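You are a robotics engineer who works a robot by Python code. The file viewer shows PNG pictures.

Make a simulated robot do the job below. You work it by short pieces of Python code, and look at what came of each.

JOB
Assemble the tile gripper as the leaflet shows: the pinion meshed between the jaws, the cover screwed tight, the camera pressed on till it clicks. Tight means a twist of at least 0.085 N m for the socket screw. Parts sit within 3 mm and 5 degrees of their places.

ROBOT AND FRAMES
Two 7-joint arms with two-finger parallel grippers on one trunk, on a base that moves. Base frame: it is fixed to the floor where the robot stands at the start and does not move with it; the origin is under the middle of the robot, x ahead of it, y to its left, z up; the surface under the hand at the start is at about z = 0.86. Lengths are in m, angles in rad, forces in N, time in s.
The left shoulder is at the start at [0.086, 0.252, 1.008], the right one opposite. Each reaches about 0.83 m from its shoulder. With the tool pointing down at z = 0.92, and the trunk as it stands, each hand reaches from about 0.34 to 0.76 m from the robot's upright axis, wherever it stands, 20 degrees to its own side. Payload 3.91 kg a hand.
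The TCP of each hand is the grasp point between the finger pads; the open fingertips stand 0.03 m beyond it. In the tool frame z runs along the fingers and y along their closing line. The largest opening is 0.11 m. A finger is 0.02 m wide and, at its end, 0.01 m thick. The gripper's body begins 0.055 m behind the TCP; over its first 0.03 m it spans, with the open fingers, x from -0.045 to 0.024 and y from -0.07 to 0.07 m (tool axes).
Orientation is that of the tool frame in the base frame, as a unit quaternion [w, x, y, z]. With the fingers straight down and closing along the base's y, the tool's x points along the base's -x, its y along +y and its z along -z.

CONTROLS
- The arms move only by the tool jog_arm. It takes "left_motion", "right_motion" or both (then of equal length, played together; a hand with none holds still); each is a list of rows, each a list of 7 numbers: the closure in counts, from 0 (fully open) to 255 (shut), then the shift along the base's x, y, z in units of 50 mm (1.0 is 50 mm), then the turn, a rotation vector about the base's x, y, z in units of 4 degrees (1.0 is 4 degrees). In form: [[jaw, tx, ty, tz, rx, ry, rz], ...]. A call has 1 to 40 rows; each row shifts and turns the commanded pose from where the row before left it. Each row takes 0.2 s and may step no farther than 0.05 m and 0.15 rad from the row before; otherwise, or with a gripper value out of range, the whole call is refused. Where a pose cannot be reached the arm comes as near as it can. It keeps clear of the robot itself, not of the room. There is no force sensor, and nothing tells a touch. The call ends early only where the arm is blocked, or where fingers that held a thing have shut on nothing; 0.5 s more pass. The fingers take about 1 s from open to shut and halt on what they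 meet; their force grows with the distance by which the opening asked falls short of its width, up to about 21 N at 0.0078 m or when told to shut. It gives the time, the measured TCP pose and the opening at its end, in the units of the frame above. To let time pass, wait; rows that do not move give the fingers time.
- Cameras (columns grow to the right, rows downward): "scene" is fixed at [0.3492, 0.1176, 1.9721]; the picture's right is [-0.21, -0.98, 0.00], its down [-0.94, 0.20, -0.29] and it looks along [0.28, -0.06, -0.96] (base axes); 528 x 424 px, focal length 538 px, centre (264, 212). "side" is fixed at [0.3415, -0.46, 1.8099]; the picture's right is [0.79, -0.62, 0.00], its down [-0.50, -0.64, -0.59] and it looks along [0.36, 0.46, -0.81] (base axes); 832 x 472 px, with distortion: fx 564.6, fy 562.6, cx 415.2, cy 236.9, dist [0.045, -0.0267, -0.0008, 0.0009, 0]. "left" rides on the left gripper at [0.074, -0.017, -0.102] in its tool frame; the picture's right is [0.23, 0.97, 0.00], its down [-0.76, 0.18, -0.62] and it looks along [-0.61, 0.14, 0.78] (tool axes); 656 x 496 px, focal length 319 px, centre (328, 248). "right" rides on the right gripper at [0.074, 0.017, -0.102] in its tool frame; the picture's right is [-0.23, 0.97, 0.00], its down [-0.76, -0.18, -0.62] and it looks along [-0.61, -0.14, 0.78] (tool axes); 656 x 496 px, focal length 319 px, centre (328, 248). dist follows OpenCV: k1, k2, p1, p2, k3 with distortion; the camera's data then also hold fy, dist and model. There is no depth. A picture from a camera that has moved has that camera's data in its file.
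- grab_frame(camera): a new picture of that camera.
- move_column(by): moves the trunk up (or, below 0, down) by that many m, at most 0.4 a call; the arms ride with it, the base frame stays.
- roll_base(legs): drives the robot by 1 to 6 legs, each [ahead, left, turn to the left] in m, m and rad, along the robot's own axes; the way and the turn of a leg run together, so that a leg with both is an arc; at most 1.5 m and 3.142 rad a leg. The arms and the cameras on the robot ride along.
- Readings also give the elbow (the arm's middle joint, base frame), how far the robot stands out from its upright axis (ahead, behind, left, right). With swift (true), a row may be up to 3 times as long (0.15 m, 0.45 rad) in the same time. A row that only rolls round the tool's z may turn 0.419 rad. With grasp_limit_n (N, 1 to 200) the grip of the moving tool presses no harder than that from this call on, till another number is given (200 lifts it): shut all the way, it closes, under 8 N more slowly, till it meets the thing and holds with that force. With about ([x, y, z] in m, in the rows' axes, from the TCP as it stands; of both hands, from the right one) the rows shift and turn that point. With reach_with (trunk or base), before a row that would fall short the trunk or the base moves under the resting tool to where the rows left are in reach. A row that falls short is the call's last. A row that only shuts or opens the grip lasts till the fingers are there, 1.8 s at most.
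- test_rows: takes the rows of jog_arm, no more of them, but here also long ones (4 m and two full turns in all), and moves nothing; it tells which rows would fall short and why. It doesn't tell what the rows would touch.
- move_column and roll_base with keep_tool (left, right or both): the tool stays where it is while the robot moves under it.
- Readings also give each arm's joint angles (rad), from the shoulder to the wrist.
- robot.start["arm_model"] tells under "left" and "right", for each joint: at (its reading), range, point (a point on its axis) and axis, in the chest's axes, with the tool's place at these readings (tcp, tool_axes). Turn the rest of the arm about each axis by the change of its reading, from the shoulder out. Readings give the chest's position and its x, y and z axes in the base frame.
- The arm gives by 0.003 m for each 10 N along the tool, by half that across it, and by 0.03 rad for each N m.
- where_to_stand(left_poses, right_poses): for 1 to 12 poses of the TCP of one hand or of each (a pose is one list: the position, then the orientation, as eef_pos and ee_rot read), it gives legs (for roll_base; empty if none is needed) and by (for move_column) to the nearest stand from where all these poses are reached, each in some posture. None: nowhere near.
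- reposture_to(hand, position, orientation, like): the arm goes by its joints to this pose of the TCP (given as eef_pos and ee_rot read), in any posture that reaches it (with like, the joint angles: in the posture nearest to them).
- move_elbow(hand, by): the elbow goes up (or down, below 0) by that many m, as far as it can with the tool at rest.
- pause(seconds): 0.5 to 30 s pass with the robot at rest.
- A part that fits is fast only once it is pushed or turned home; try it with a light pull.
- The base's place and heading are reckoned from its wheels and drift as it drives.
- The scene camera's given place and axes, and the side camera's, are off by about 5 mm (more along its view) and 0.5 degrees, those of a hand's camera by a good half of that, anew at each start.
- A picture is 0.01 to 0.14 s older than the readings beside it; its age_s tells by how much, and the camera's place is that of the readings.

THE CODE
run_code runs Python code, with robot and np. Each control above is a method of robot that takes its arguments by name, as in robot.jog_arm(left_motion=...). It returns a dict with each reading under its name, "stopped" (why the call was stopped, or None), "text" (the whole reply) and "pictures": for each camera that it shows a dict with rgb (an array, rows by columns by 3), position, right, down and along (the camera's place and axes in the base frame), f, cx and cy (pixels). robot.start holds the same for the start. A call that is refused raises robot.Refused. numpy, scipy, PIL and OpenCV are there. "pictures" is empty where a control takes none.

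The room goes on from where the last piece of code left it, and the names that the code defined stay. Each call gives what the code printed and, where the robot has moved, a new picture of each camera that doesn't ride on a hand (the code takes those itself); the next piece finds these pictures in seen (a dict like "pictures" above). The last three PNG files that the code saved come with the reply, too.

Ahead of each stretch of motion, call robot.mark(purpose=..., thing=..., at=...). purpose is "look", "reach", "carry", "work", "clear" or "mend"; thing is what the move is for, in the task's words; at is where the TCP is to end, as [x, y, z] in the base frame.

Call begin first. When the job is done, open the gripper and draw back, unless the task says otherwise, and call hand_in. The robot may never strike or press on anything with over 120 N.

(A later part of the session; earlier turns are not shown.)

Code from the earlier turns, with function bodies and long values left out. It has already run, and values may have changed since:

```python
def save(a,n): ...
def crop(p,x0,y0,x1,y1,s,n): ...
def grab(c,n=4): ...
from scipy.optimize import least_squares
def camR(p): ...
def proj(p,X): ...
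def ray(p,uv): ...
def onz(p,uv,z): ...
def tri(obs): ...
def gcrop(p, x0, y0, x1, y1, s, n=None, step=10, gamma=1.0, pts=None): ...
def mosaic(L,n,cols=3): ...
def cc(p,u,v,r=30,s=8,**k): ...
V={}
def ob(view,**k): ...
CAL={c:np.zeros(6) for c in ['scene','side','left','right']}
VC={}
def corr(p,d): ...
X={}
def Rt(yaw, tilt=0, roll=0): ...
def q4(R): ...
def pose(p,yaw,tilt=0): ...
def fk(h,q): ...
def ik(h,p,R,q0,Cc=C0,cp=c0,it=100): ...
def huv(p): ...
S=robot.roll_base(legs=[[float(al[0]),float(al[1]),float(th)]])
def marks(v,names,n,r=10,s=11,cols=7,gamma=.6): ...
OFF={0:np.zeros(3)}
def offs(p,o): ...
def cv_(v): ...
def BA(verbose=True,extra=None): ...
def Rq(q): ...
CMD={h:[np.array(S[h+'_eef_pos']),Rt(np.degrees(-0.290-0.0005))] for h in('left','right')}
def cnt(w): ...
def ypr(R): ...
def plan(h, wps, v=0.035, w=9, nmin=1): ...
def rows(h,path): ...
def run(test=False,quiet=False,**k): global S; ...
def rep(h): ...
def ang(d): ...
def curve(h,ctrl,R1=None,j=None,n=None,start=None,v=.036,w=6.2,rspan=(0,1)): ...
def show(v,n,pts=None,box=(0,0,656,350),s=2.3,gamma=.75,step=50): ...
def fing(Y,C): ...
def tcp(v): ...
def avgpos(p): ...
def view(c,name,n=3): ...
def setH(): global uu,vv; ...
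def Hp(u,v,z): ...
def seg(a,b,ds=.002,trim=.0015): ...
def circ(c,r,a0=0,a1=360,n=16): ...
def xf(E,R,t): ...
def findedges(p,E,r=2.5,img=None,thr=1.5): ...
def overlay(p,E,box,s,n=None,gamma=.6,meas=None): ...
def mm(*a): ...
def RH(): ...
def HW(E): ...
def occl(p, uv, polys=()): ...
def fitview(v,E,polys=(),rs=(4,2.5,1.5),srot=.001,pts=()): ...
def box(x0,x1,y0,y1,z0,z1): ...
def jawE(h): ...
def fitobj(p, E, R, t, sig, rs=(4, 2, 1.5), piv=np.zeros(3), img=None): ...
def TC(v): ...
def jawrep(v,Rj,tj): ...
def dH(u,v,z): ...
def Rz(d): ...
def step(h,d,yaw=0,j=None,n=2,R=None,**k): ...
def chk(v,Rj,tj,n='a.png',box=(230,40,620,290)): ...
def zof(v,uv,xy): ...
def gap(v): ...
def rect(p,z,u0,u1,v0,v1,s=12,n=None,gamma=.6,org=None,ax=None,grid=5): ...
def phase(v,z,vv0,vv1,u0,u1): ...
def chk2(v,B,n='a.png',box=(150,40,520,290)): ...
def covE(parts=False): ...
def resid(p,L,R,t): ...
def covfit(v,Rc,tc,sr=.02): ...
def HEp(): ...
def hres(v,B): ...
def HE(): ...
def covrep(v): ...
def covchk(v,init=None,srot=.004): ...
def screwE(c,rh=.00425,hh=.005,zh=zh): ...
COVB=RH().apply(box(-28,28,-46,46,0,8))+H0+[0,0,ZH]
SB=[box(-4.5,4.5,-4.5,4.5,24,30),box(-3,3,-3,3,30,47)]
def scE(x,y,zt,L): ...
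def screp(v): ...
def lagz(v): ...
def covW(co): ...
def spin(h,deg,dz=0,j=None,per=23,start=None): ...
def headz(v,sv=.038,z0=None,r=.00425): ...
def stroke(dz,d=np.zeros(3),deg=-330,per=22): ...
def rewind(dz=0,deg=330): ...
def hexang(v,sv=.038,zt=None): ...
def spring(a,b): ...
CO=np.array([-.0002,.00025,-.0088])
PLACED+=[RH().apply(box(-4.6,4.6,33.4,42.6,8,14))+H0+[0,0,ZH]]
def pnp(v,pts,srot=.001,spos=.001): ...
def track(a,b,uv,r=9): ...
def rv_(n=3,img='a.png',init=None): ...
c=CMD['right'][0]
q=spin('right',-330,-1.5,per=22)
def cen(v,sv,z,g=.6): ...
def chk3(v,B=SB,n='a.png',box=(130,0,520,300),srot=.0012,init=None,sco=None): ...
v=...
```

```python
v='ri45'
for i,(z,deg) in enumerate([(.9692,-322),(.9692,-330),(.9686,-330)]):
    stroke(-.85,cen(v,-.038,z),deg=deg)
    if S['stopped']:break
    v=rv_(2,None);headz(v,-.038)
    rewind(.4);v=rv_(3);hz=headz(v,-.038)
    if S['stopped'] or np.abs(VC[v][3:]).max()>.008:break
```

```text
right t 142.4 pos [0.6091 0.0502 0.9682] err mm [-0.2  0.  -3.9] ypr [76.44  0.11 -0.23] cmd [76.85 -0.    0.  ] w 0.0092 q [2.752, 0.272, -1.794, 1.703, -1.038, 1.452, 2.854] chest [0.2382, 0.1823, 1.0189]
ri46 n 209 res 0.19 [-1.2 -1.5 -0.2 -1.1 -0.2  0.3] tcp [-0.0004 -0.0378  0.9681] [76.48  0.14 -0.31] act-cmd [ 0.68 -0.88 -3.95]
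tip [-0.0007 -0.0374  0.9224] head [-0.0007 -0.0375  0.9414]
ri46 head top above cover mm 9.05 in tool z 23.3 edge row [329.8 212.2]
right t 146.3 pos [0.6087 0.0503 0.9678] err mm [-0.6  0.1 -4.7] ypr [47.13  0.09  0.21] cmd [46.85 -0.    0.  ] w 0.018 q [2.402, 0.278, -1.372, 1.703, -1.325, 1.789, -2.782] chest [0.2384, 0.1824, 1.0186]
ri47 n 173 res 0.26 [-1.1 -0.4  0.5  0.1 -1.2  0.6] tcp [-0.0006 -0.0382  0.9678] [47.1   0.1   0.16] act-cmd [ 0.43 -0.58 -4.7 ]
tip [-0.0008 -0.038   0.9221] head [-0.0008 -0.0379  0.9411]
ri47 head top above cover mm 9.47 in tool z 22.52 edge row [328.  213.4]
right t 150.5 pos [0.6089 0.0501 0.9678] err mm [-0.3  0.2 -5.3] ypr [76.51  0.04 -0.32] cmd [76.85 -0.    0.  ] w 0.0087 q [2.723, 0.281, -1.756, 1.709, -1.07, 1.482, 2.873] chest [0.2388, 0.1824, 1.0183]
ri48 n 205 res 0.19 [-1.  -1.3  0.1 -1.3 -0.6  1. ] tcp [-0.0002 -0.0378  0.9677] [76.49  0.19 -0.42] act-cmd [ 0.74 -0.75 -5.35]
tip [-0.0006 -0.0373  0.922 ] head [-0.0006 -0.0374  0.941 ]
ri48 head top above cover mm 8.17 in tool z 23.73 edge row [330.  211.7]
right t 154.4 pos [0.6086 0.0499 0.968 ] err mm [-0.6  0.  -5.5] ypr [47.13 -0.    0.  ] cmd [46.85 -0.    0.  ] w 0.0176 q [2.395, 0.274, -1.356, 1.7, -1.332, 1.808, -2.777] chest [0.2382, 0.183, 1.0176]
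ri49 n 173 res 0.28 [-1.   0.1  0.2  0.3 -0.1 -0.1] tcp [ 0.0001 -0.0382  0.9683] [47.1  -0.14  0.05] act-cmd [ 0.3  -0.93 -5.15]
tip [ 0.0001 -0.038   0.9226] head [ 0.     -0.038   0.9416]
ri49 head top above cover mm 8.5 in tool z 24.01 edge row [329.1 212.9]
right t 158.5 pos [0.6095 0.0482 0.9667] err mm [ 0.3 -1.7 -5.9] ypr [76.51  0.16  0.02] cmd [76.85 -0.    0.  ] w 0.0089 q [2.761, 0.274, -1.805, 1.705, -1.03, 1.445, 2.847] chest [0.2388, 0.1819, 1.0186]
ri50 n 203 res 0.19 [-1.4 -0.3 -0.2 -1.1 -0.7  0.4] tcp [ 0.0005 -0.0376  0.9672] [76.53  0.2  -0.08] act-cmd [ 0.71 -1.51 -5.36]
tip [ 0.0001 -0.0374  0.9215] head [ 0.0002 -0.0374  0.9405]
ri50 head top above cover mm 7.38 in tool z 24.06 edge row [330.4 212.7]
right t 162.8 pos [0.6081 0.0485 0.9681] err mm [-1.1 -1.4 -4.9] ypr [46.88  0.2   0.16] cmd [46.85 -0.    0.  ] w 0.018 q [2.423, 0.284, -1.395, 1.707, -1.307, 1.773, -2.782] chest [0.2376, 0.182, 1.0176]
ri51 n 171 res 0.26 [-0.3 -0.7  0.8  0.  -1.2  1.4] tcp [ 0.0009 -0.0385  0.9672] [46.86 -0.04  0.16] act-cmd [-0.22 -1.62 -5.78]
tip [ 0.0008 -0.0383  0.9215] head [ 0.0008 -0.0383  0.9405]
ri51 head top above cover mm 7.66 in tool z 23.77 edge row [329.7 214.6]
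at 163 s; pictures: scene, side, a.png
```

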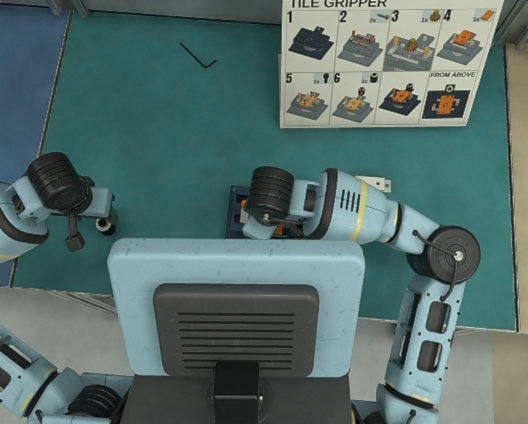

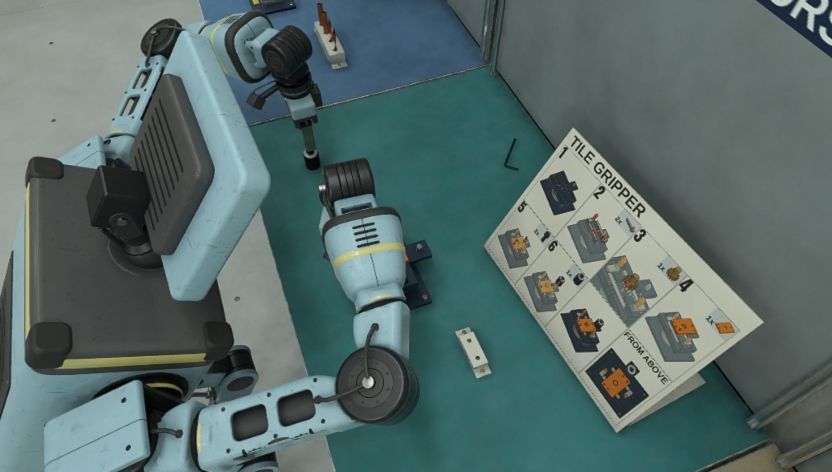

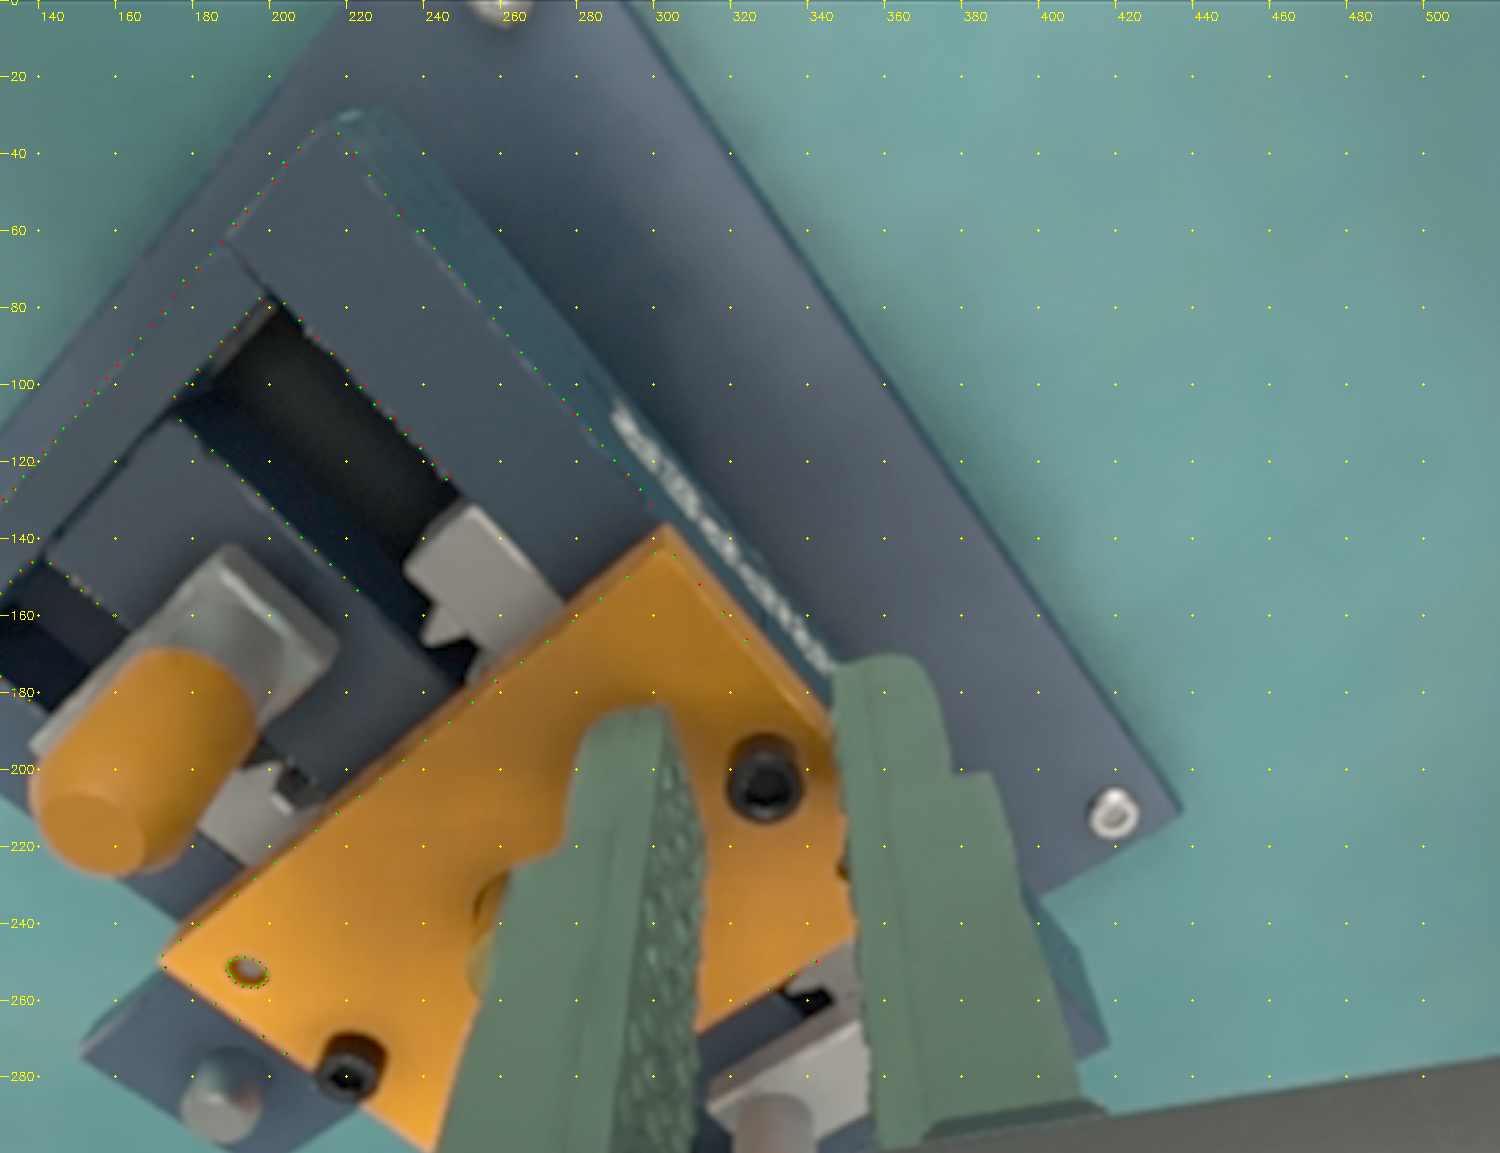

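```python
stroke(-.4,cen('ri51',-.038,.968),deg=-270);v=rv_(2,None);headz(v,-.038)
for i in range(3):
    run(right=spin('right',-20,0,per=10));v=rv_(3,None);headz(v,-.038)
run(right=plan('right',[(None,None,cnt(.019),1)]));v2=rv_(3);headz(v2,-.038);spring(v,v2)
```

```text
right t 166.4 pos [0.6091 0.0498 0.9677] err mm [-0.5 -0.6 -5.7] ypr [136.46   0.15  -0.06] cmd [136.85  -0.     0.  ] w 0.0089 q [2.674, 0.286, -1.702, 1.702, -1.105, 1.525, 1.843] chest [0.2386, 0.1819, 1.0193]
ri52 n 179 res 0.22 [ 0.6 -1.1  0.3  0.3  1.  -0.6] tcp [-0.0001 -0.0382  0.9674] [136.59   0.08  -0.1 ] act-cmd [-0.05 -1.27 -5.96]
tip [-0.0005 -0.0383  0.9217] head [-0.0004 -0.0383  0.9407]
ri52 head top above cover mm 6.8 in tool z 24.81 edge row [329.2 211.2]
right t 167.2 pos [0.6092 0.0499 0.9677] err mm [-0.4 -0.5 -5.7] ypr [116.82   0.16  -0.04] cmd [116.85  -0.     0.  ] w 0.0088 q [2.688, 0.286, -1.717, 1.705, -1.094, 1.511, 2.183] chest [0.239, 0.1819, 1.0192]
ri53 n 211 res 0.24 [-0.3 -1.1 -0.6 -0.6  0.5 -0.2] tcp [-0.0002 -0.0379  0.9677] [116.69   0.16  -0.1 ] act-cmd [ 0.3  -1.28 -5.72]
tip [-0.0006 -0.0379  0.922 ] head [-0.0006 -0.0379  0.941 ]
ri53 head top above cover mm 4.19 in tool z 27.67 edge row [329.8 207.7]
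right t 167.9 pos [0.6094 0.0502 0.9676] err mm [-0.2 -0.2 -5.8] ypr [96.65 -0.15  0.17] cmd [96.85 -0.    0.  ] w 0.0091 q [2.724, 0.276, -1.761, 1.702, -1.063, 1.484, 2.515] chest [0.2389, 0.1819, 1.0193]
ri54 n 175 res 0.22 [-1.2 -1.2 -0.6 -1.1  0.9 -1.1] tcp [-0.0004 -0.0379  0.9675] [96.77 -0.11  0.06] act-cmd [ 0.36 -1.1  -5.91]
tip [-0.0005 -0.0378  0.9218] head [-0.0006 -0.0378  0.9408]
ri54 head top above cover mm 4.12 in tool z 27.55 edge row [329.7 207.9]
right t 168.6 pos [0.6096 0.0503 0.9676] err mm [ 0.  -0.1 -5.8] ypr [76.68 -0.    0.  ] cmd [76.85 -0.    0.  ] w 0.009 q [2.763, 0.267, -1.808, 1.702, -1.03, 1.447, 2.843] chest [0.2388, 0.1819, 1.0193]
ri55 n 203 res 0.2 [-1.4 -0.6  0.1 -1.1 -0.  -0.4] tcp [-0.0007 -0.0376  0.9673] [76.75 -0.14 -0.03] act-cmd [ 0.67 -0.87 -6.11]
tip [-0.0008 -0.0374  0.9216] head [-0.0008 -0.0374  0.9406]
ri55 head top above cover mm 7.11 in tool z 24.36 edge row [330.  210.7]
right t 169.1 pos [0.6096 0.0503 0.9676] err mm [ 0.  -0.1 -5.8] ypr [76.68 -0.    0.  ] cmd [76.85 -0.    0.  ] w 0.0192 q [2.763, 0.267, -1.808, 1.702, -1.028, 1.447, 2.845] chest [0.2388, 0.1819, 1.0193]
ri56 n 219 res 0.21 [-1.3 -0.6 -0.  -1.5 -0.2  0.3] tcp [-0.0006 -0.0378  0.9674] [76.67 -0.08  0.01] act-cmd [ 0.54 -0.88 -6.  ]
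tip [-0.0008 -0.0376  0.9217] head [-0.0008 -0.0376  0.9407]
ri56 head top above cover mm 7.06 in tool z 24.51 edge row [329.7 210.5]
spring-back mrad [-2.69 -2.73 -2.66] -> N m 0.09
at 169 s; pictures: scene, side, a.png
```

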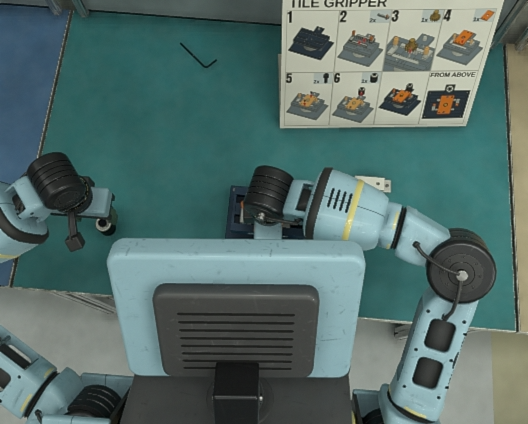

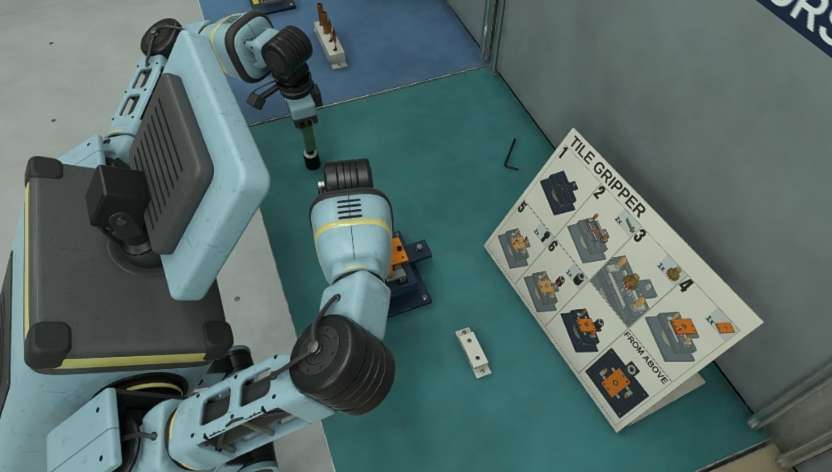

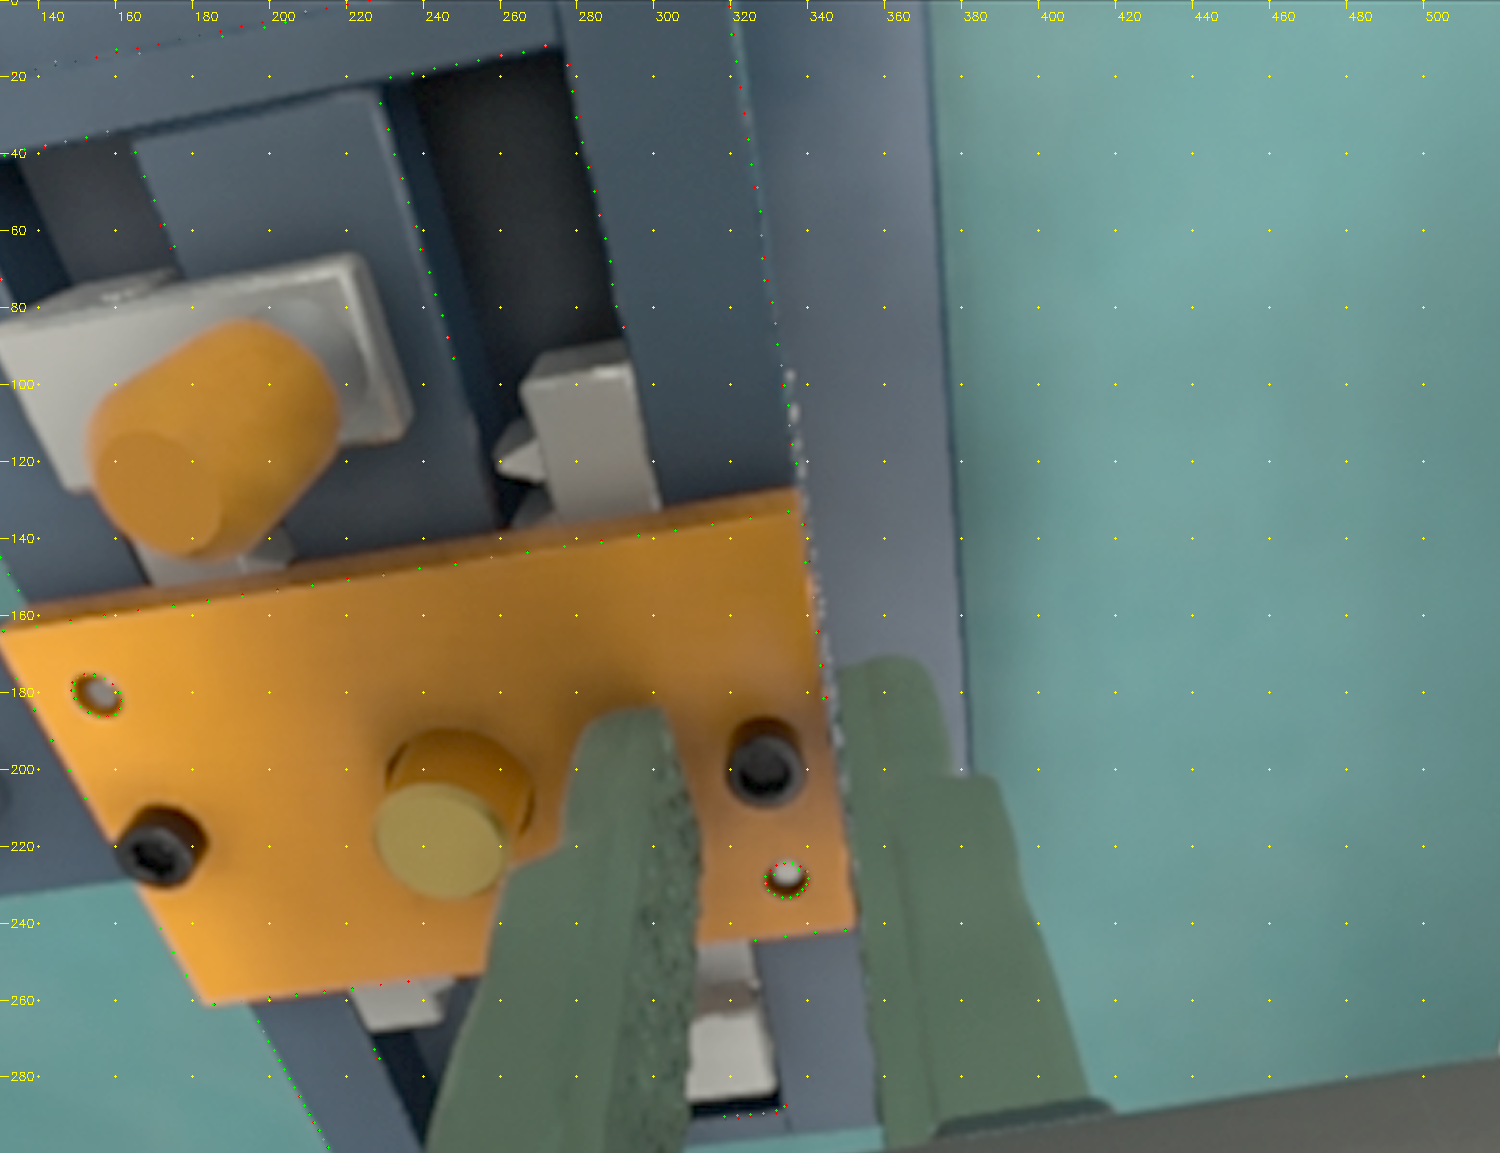

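```python
q=spin('right',120,0,per=20);n=len(q)
run(right=[(p+[0,0,.002*min(1,(i+1)/2,(n-1-i)/2)],R,j) for i,(p,R,j) in enumerate(q)]);v=rv_(3,None);headz(v,-.038)
stroke(0,cen(v,-.038,.9675),deg=-40,per=10);v=rv_(2,None)
for i in range(3):
    run(right=spin('right',-20,0,per=10));v=rv_(3,None)
run(right=plan('right',[(None,None,cnt(.019),1)]));v2=rv_(3);headz(v2,-.038);spring(v,v2)
```

```text
right t 170.8 pos [0.6095 0.0498 0.9677] err mm [-0.1 -0.6 -5.7] ypr [-162.86    0.02    0.11] cmd [-163.15   -0.      0.  ] w 0.0192 q [2.529, 0.291, -1.525, 1.702, -1.225, 1.667, 0.845] chest [0.2389, 0.1818, 1.0188]
ri57 n 192 res 0.22 [ 0.1 -1.1 -0.4 -1.7  0.9  1.3] tcp [-0.0007 -0.0373  0.9681] [-162.97    0.13    0.05] act-cmd [ 1.   -0.9  -5.27]
tip [-0.0007 -0.0377  0.9224] head [-0.0007 -0.0376  0.9414]
ri57 head top above cover mm 6.53 in tool z 25.77 edge row [330.3 211.6]
right t 172.5 pos [0.6089 0.0498 0.9676] err mm [-0.1 -0.4 -5.2] ypr [156.82  -0.22  -0.05] cmd [156.85  -0.     0.  ] w 0.0087 q [2.592, 0.293, -1.606, 1.707, -1.178, 1.6, 1.527] chest [0.2378, 0.1825, 1.0206]
ri58 n 193 res 0.27 [-0.2 -0.9 -0.1  0.5  2.3  0.2] tcp [-0.0003 -0.0384  0.9673] [156.97  -0.29   0.1 ] act-cmd [ 0.39 -0.82 -5.48]
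tip [-0.0004 -0.0384  0.9216] head [-0.0004 -0.0385  0.9406]
right t 173.2 pos [0.609  0.05   0.9676] err mm [ 0.  -0.2 -5.2] ypr [136.93  -0.21  -0.08] cmd [136.85  -0.     0.  ] w 0.009 q [2.639, 0.29, -1.658, 1.707, -1.14, 1.559, 1.855] chest [0.2375, 0.1822, 1.0191]
ri59 n 184 res 0.23 [-0.3 -1.  -0.1 -0.   0.2 -1.5] tcp [-0.0003 -0.0383  0.9673] [137.    -0.18  -0.13] act-cmd [ 0.49 -0.82 -5.51]
tip [-0.0006 -0.0383  0.9216] head [-0.0006 -0.0383  0.9406]
right t 173.9 pos [0.6092 0.05   0.9676] err mm [ 0.2 -0.2 -5.2] ypr [116.91  -0.06   0.1 ] cmd [116.85  -0.     0.  ] w 0.0088 q [2.669, 0.284, -1.696, 1.702, -1.11, 1.532, 2.19] chest [0.2376, 0.182, 1.019]
ri60 n 216 res 0.24 [-0.8 -0.7 -0.5 -0.8  1.  -1.6] tcp [-0.0003 -0.0379  0.9676] [116.83  -0.04   0.1 ] act-cmd [ 0.93 -0.97 -5.2 ]
tip [-0.0005 -0.0379  0.9219] head [-0.0005 -0.0379  0.9409]
right t 174.6 pos [0.6094 0.0503 0.9676] err mm [ 0.4  0.1 -5.2] ypr [96.65 -0.08  0.09] cmd [96.85 -0.    0.  ] w 0.0088 q [2.704, 0.281, -1.738, 1.703, -1.082, 1.497, 2.527] chest [0.2376, 0.1822, 1.0191]
ri61 n 176 res 0.27 [-0.4 -0.6  0.2 -0.5  1.5 -1.4] tcp [-0.0005 -0.038   0.9673] [96.7   0.04 -0.16] act-cmd [ 0.84 -0.67 -5.5 ]
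tip [-0.0009 -0.0378  0.9216] head [-0.0008 -0.0379  0.9406]
right t 175.1 pos [0.6082 0.0509 0.9684] err mm [-0.8  0.7 -4.4] ypr [96.65 -0.09 -0.08] cmd [96.85 -0.    0.  ] w 0.0187 q [2.704, 0.279, -1.738, 1.703, -1.082, 1.497, 2.529] chest [0.2375, 0.1822, 1.0191]
ri62 n 206 res 0.23 [-0.8 -1.1  0.4 -0.8 -0.1  0.9] tcp [-0.0006 -0.0381  0.9672] [96.49  0.03 -0.18] act-cmd [ 0.77 -0.57 -5.53]
tip [-0.001  -0.0379  0.9215] head [-0.0009 -0.038   0.9405]
ri62 head top above cover mm 3.99 in tool z 27.46 edge row [329.4 207.4]
spring-back mrad [-4.39 -4.65 -4.93] -> N m 0.155
at 175 s; pictures: scene, side, a.png
```

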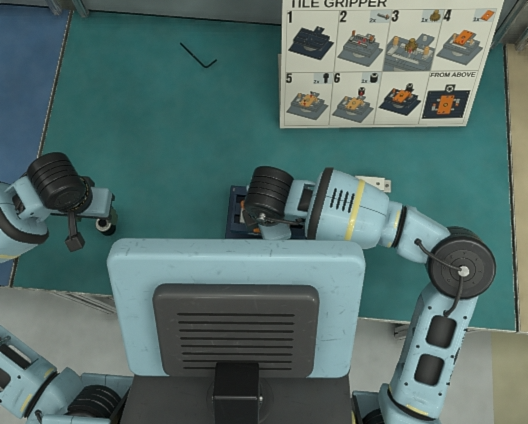

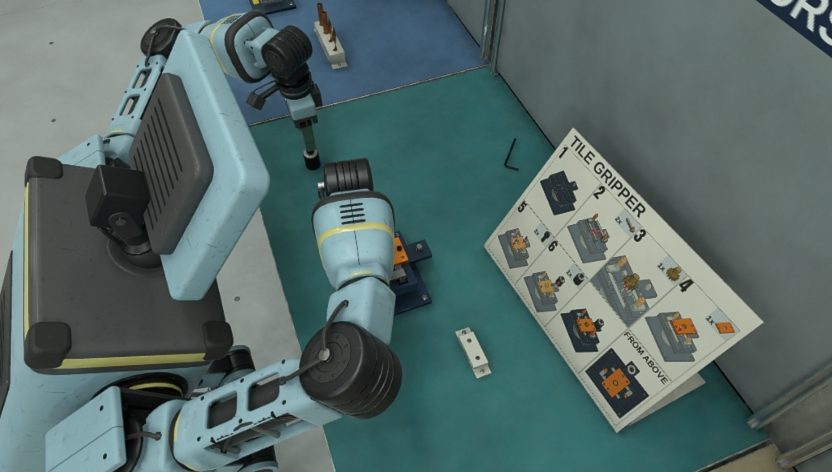

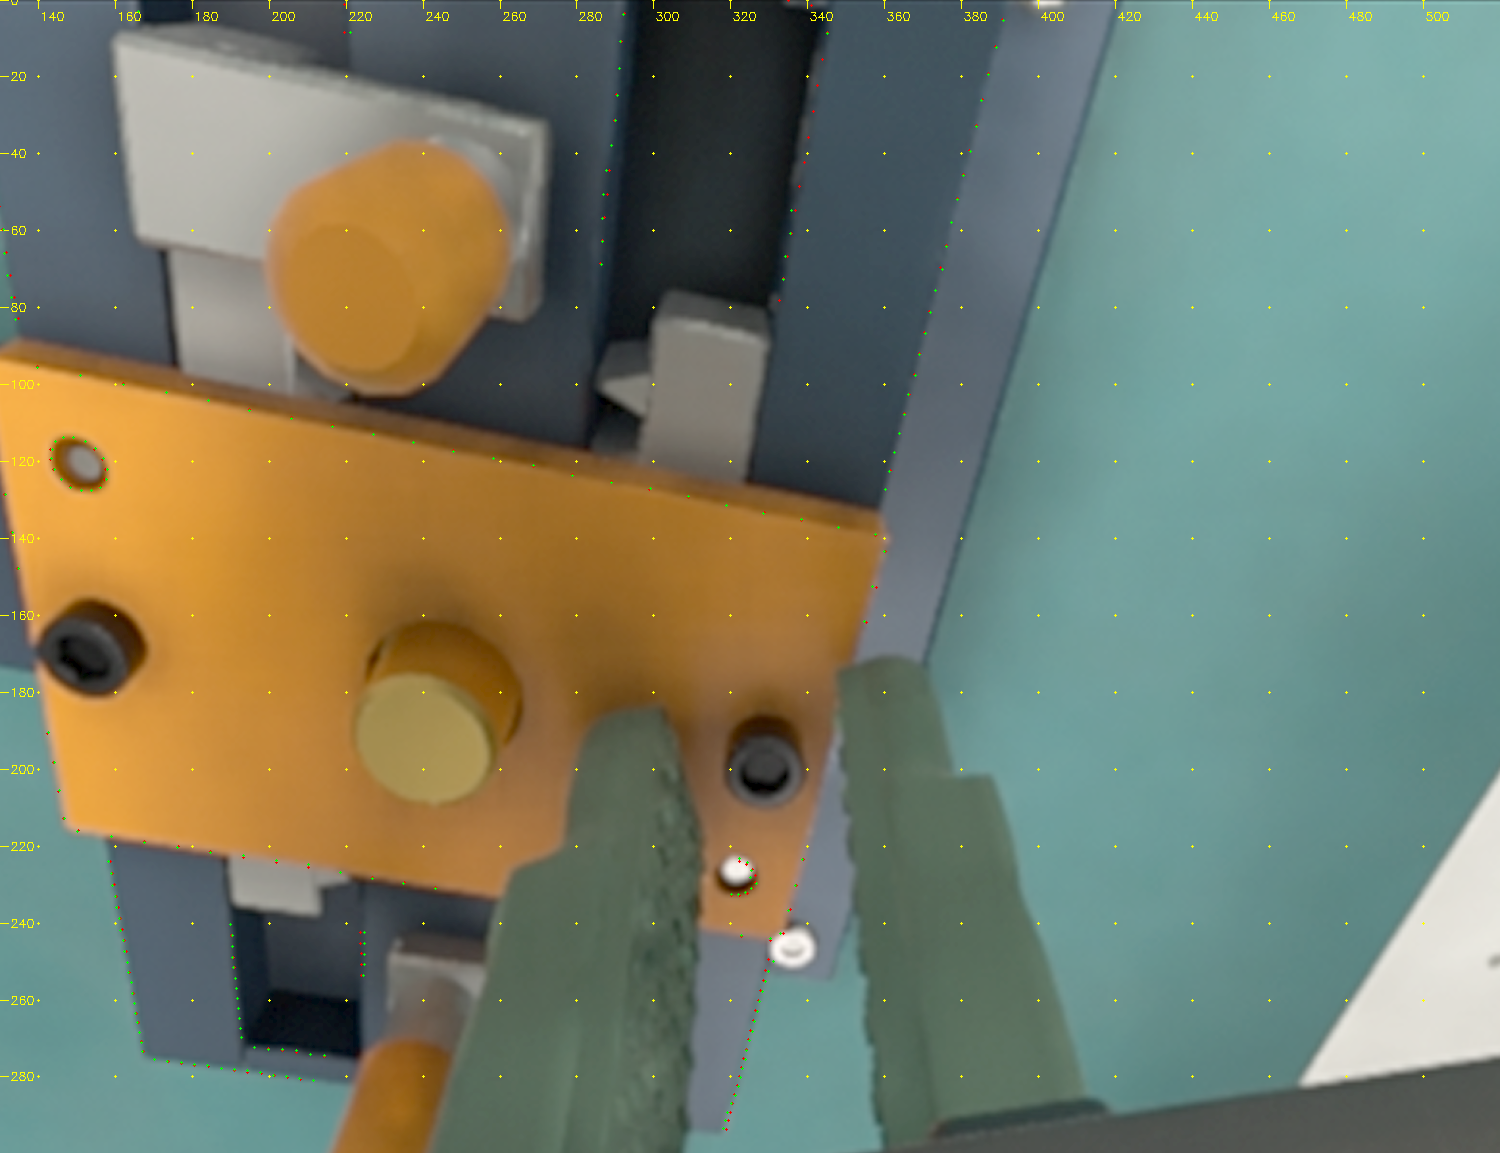

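```python
view('left','le27',4)
show('le27','a.png',[X['camT']],box=(0,0,656,496),s=2.2)
view('scene','sc_a',3); view('side','si_a',3)
gcrop(V['sc_a'],0,0,528,424,2.8,'b.png',step=50,gamma=.8)
gcrop(V['si_a'],100,0,732,400,2.4,'c.png',step=50,gamma=.8)
print([k for k in V.keys()])
```

```text
['sc0', 'si0', 'le0', 'ri0', 'le1', 'ri1', 'le2', 'ri2', 'le3', 'ri3', 'le4', 'ri4', 'le5', 'le6', 'le7', 'le8', 'le9', 'le10', 'ri5', 'ri6', 'ri7', 'ri8', 'ri9', 'le11', 'le12', 'le13', 'le14', 'le15', 'le16', 'le17', 'le18', 'le19', 'le20', 'le21', 'le22', 'le23', 'le24', 'le25', 'le26', 'ri10', 'ri11', 'ri12', 'ri13', 'ri14', 'ri15', 'ri16', 'ri17', 'ri18', 'ri19', 'ri20', 'ri21', 'ri22', 'ri23', 'ri24', 'ri25', 'ri26', 'ri27', 'ri28', 'ri29', 'ri30', 'ri31', 'ri32', 'ri33', 'ri34', 'ri35', 'ri36', 'ri37', 'ri38', 'ri39', 'ri40', 'ri41', 'ri42', 'ri43', 'ri44', 'ri45', 'ri46', 'ri47', 'ri48', 'ri49', 'ri50', 'ri51', 'ri52', 'ri53', 'ri54', 'ri55', 'ri56', 'ri57', 'ri58', 'ri59', 'ri60', 'ri61', 'ri62', 'le27', 'sc_a', 'si_a']
at 175 s; pictures: a.png, b.png, c.png
```

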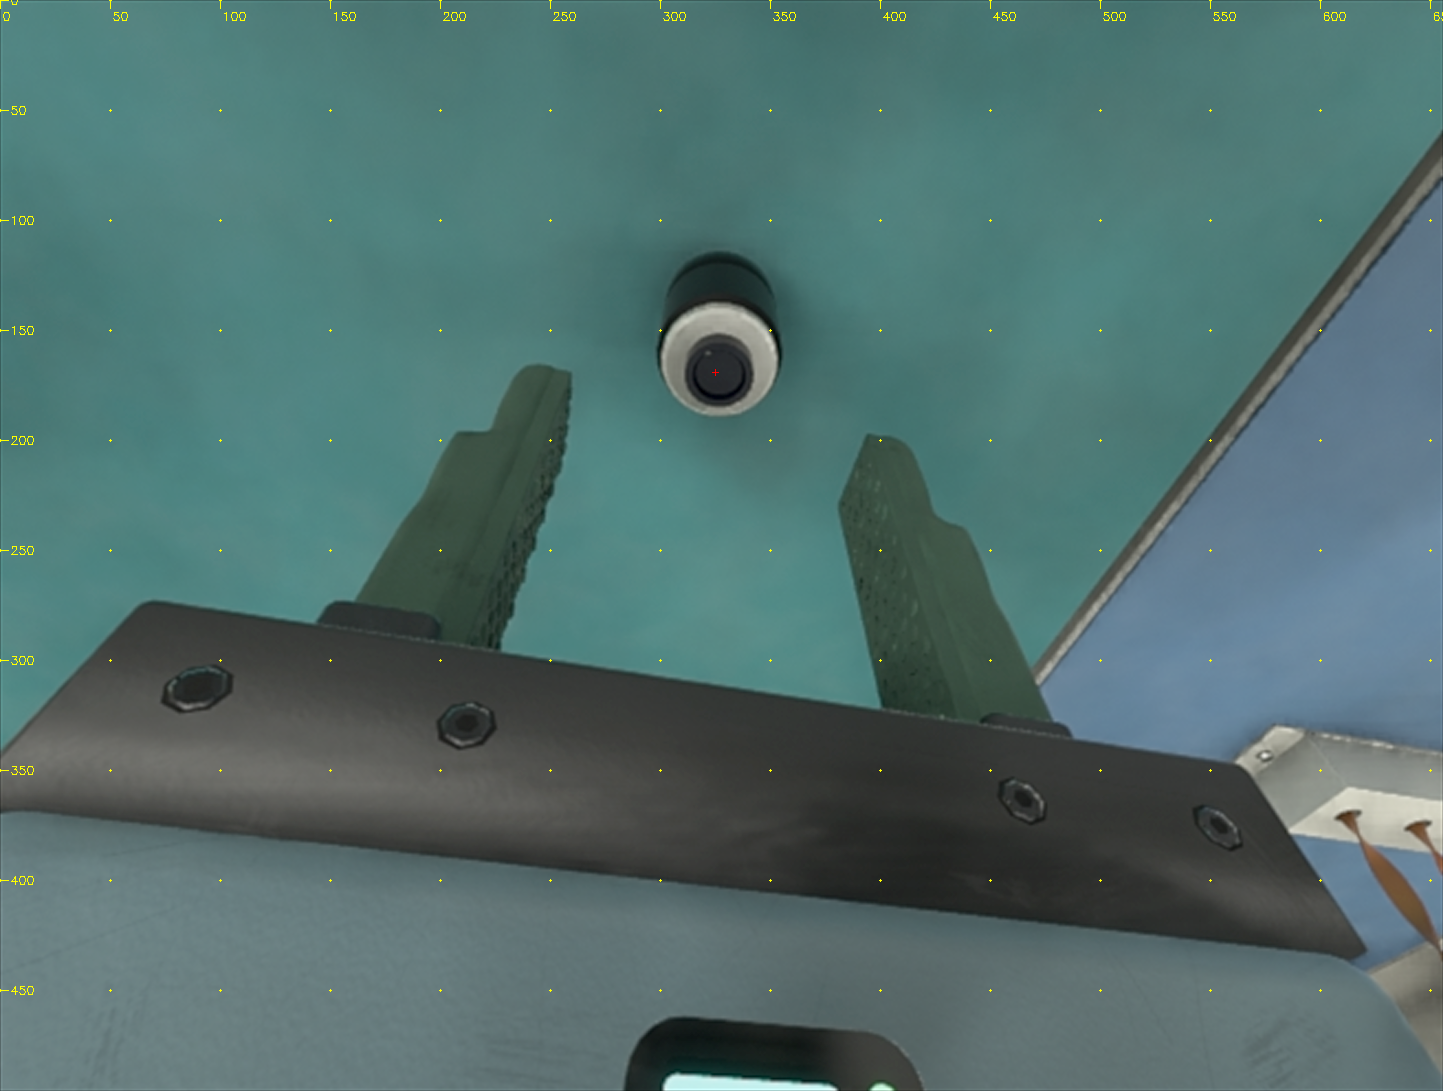

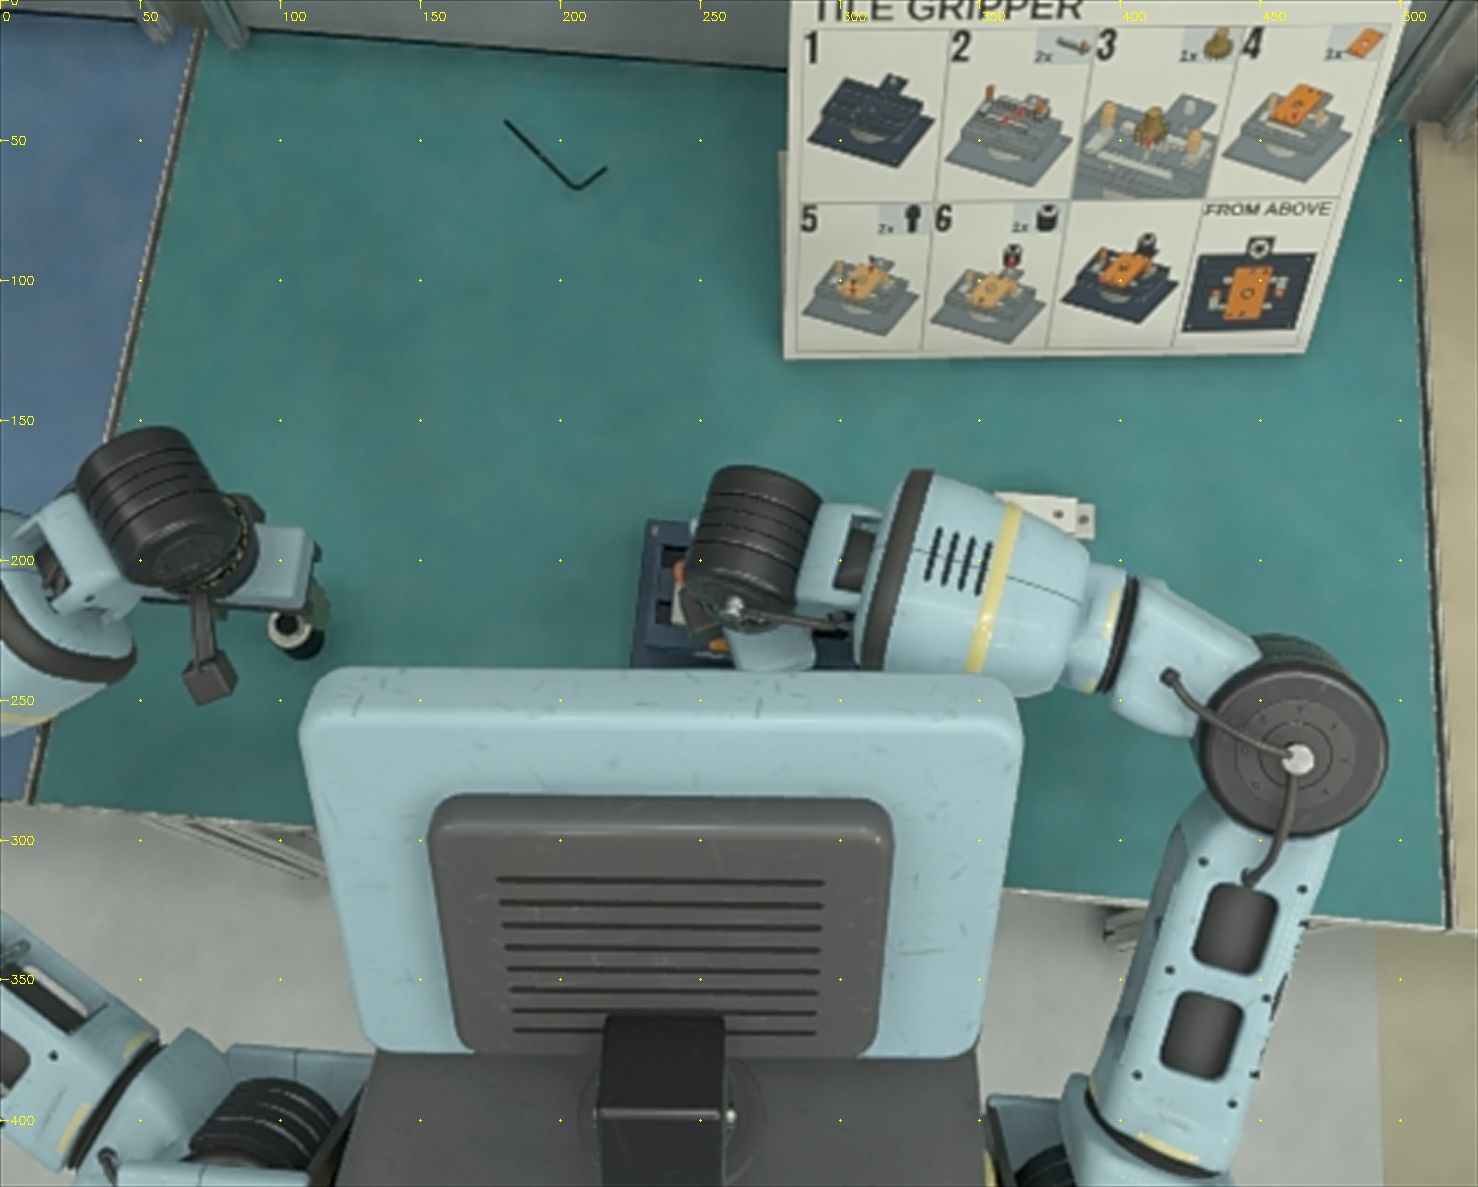

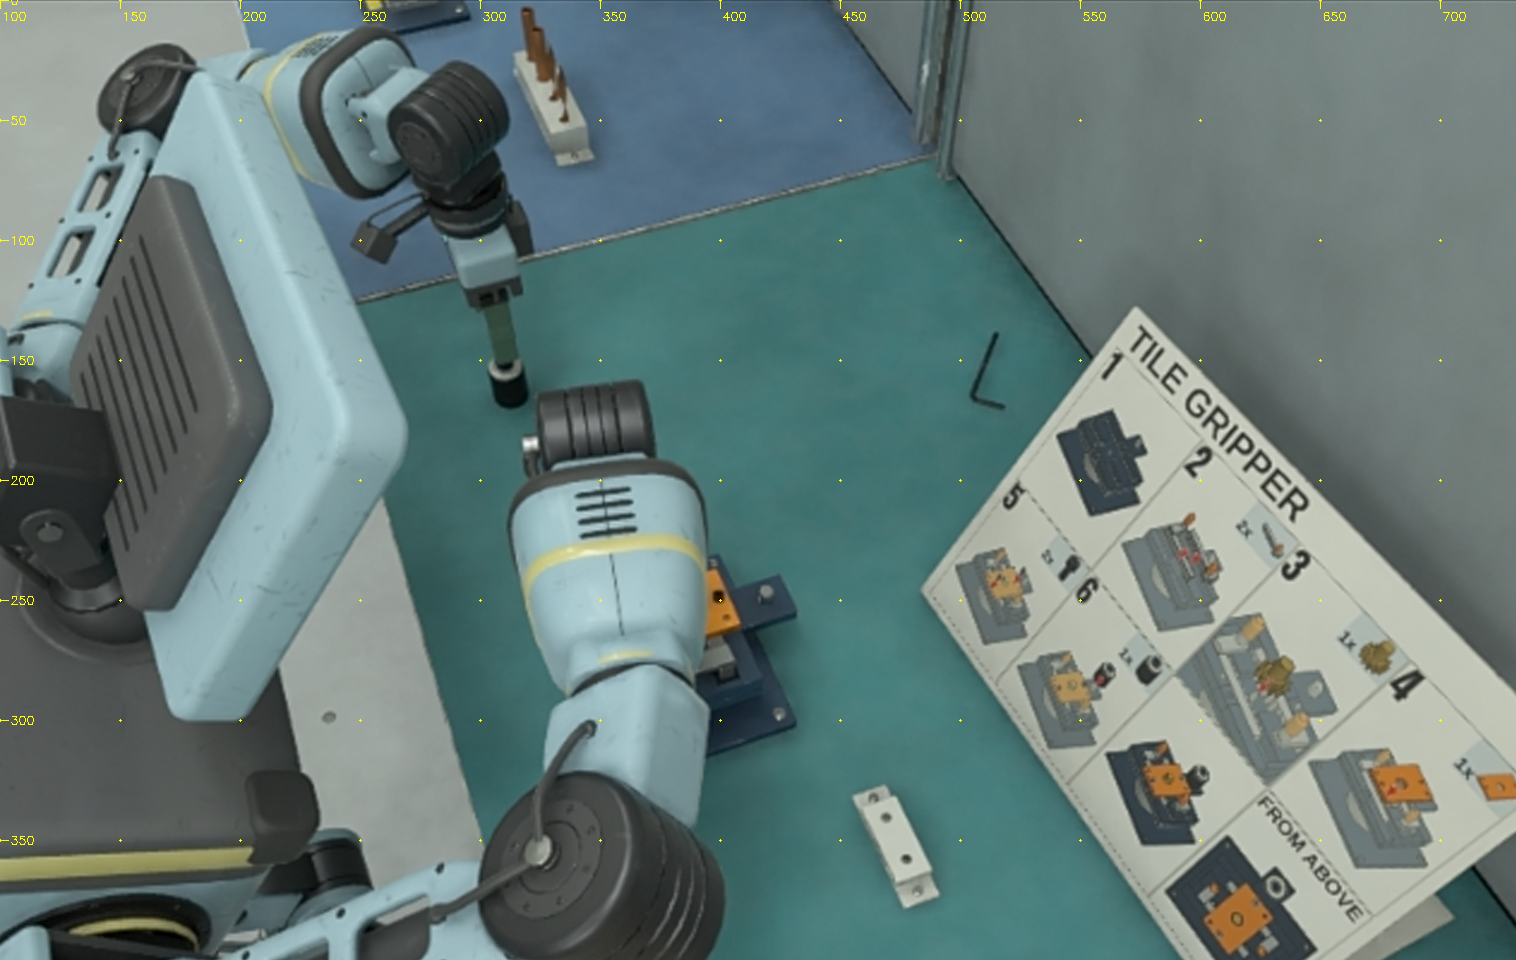

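```python
show('le27','a.png',None,box=(280,100,380,200),s=12,gamma=.5,step=10)
print(tcp('le27'),ypr(tcp('le27')[1]),V['le27']['stand'],OFF)
gcrop(V['si_a'],285,135,345,185,20,'b.png',step=10,gamma=.6)
gcrop(V['si_a'],395,225,445,270,24,'c.png',step=10,gamma=.6)
```

```text
(array([0.6985, 0.3775, 0.9756]), Rotation.from_matrix(array([[-0.9566,  0.2914,  0.001 ],
                            [ 0.2914,  0.9566, -0.0021],
                            [-0.0015, -0.0018, -1.    ]]))) [-16.94   0.09  -0.1 ] 1 {0: array([-0.0039, -0.0049, -0.0057])}
at 175 s; pictures: a.png, b.png, c.png
```

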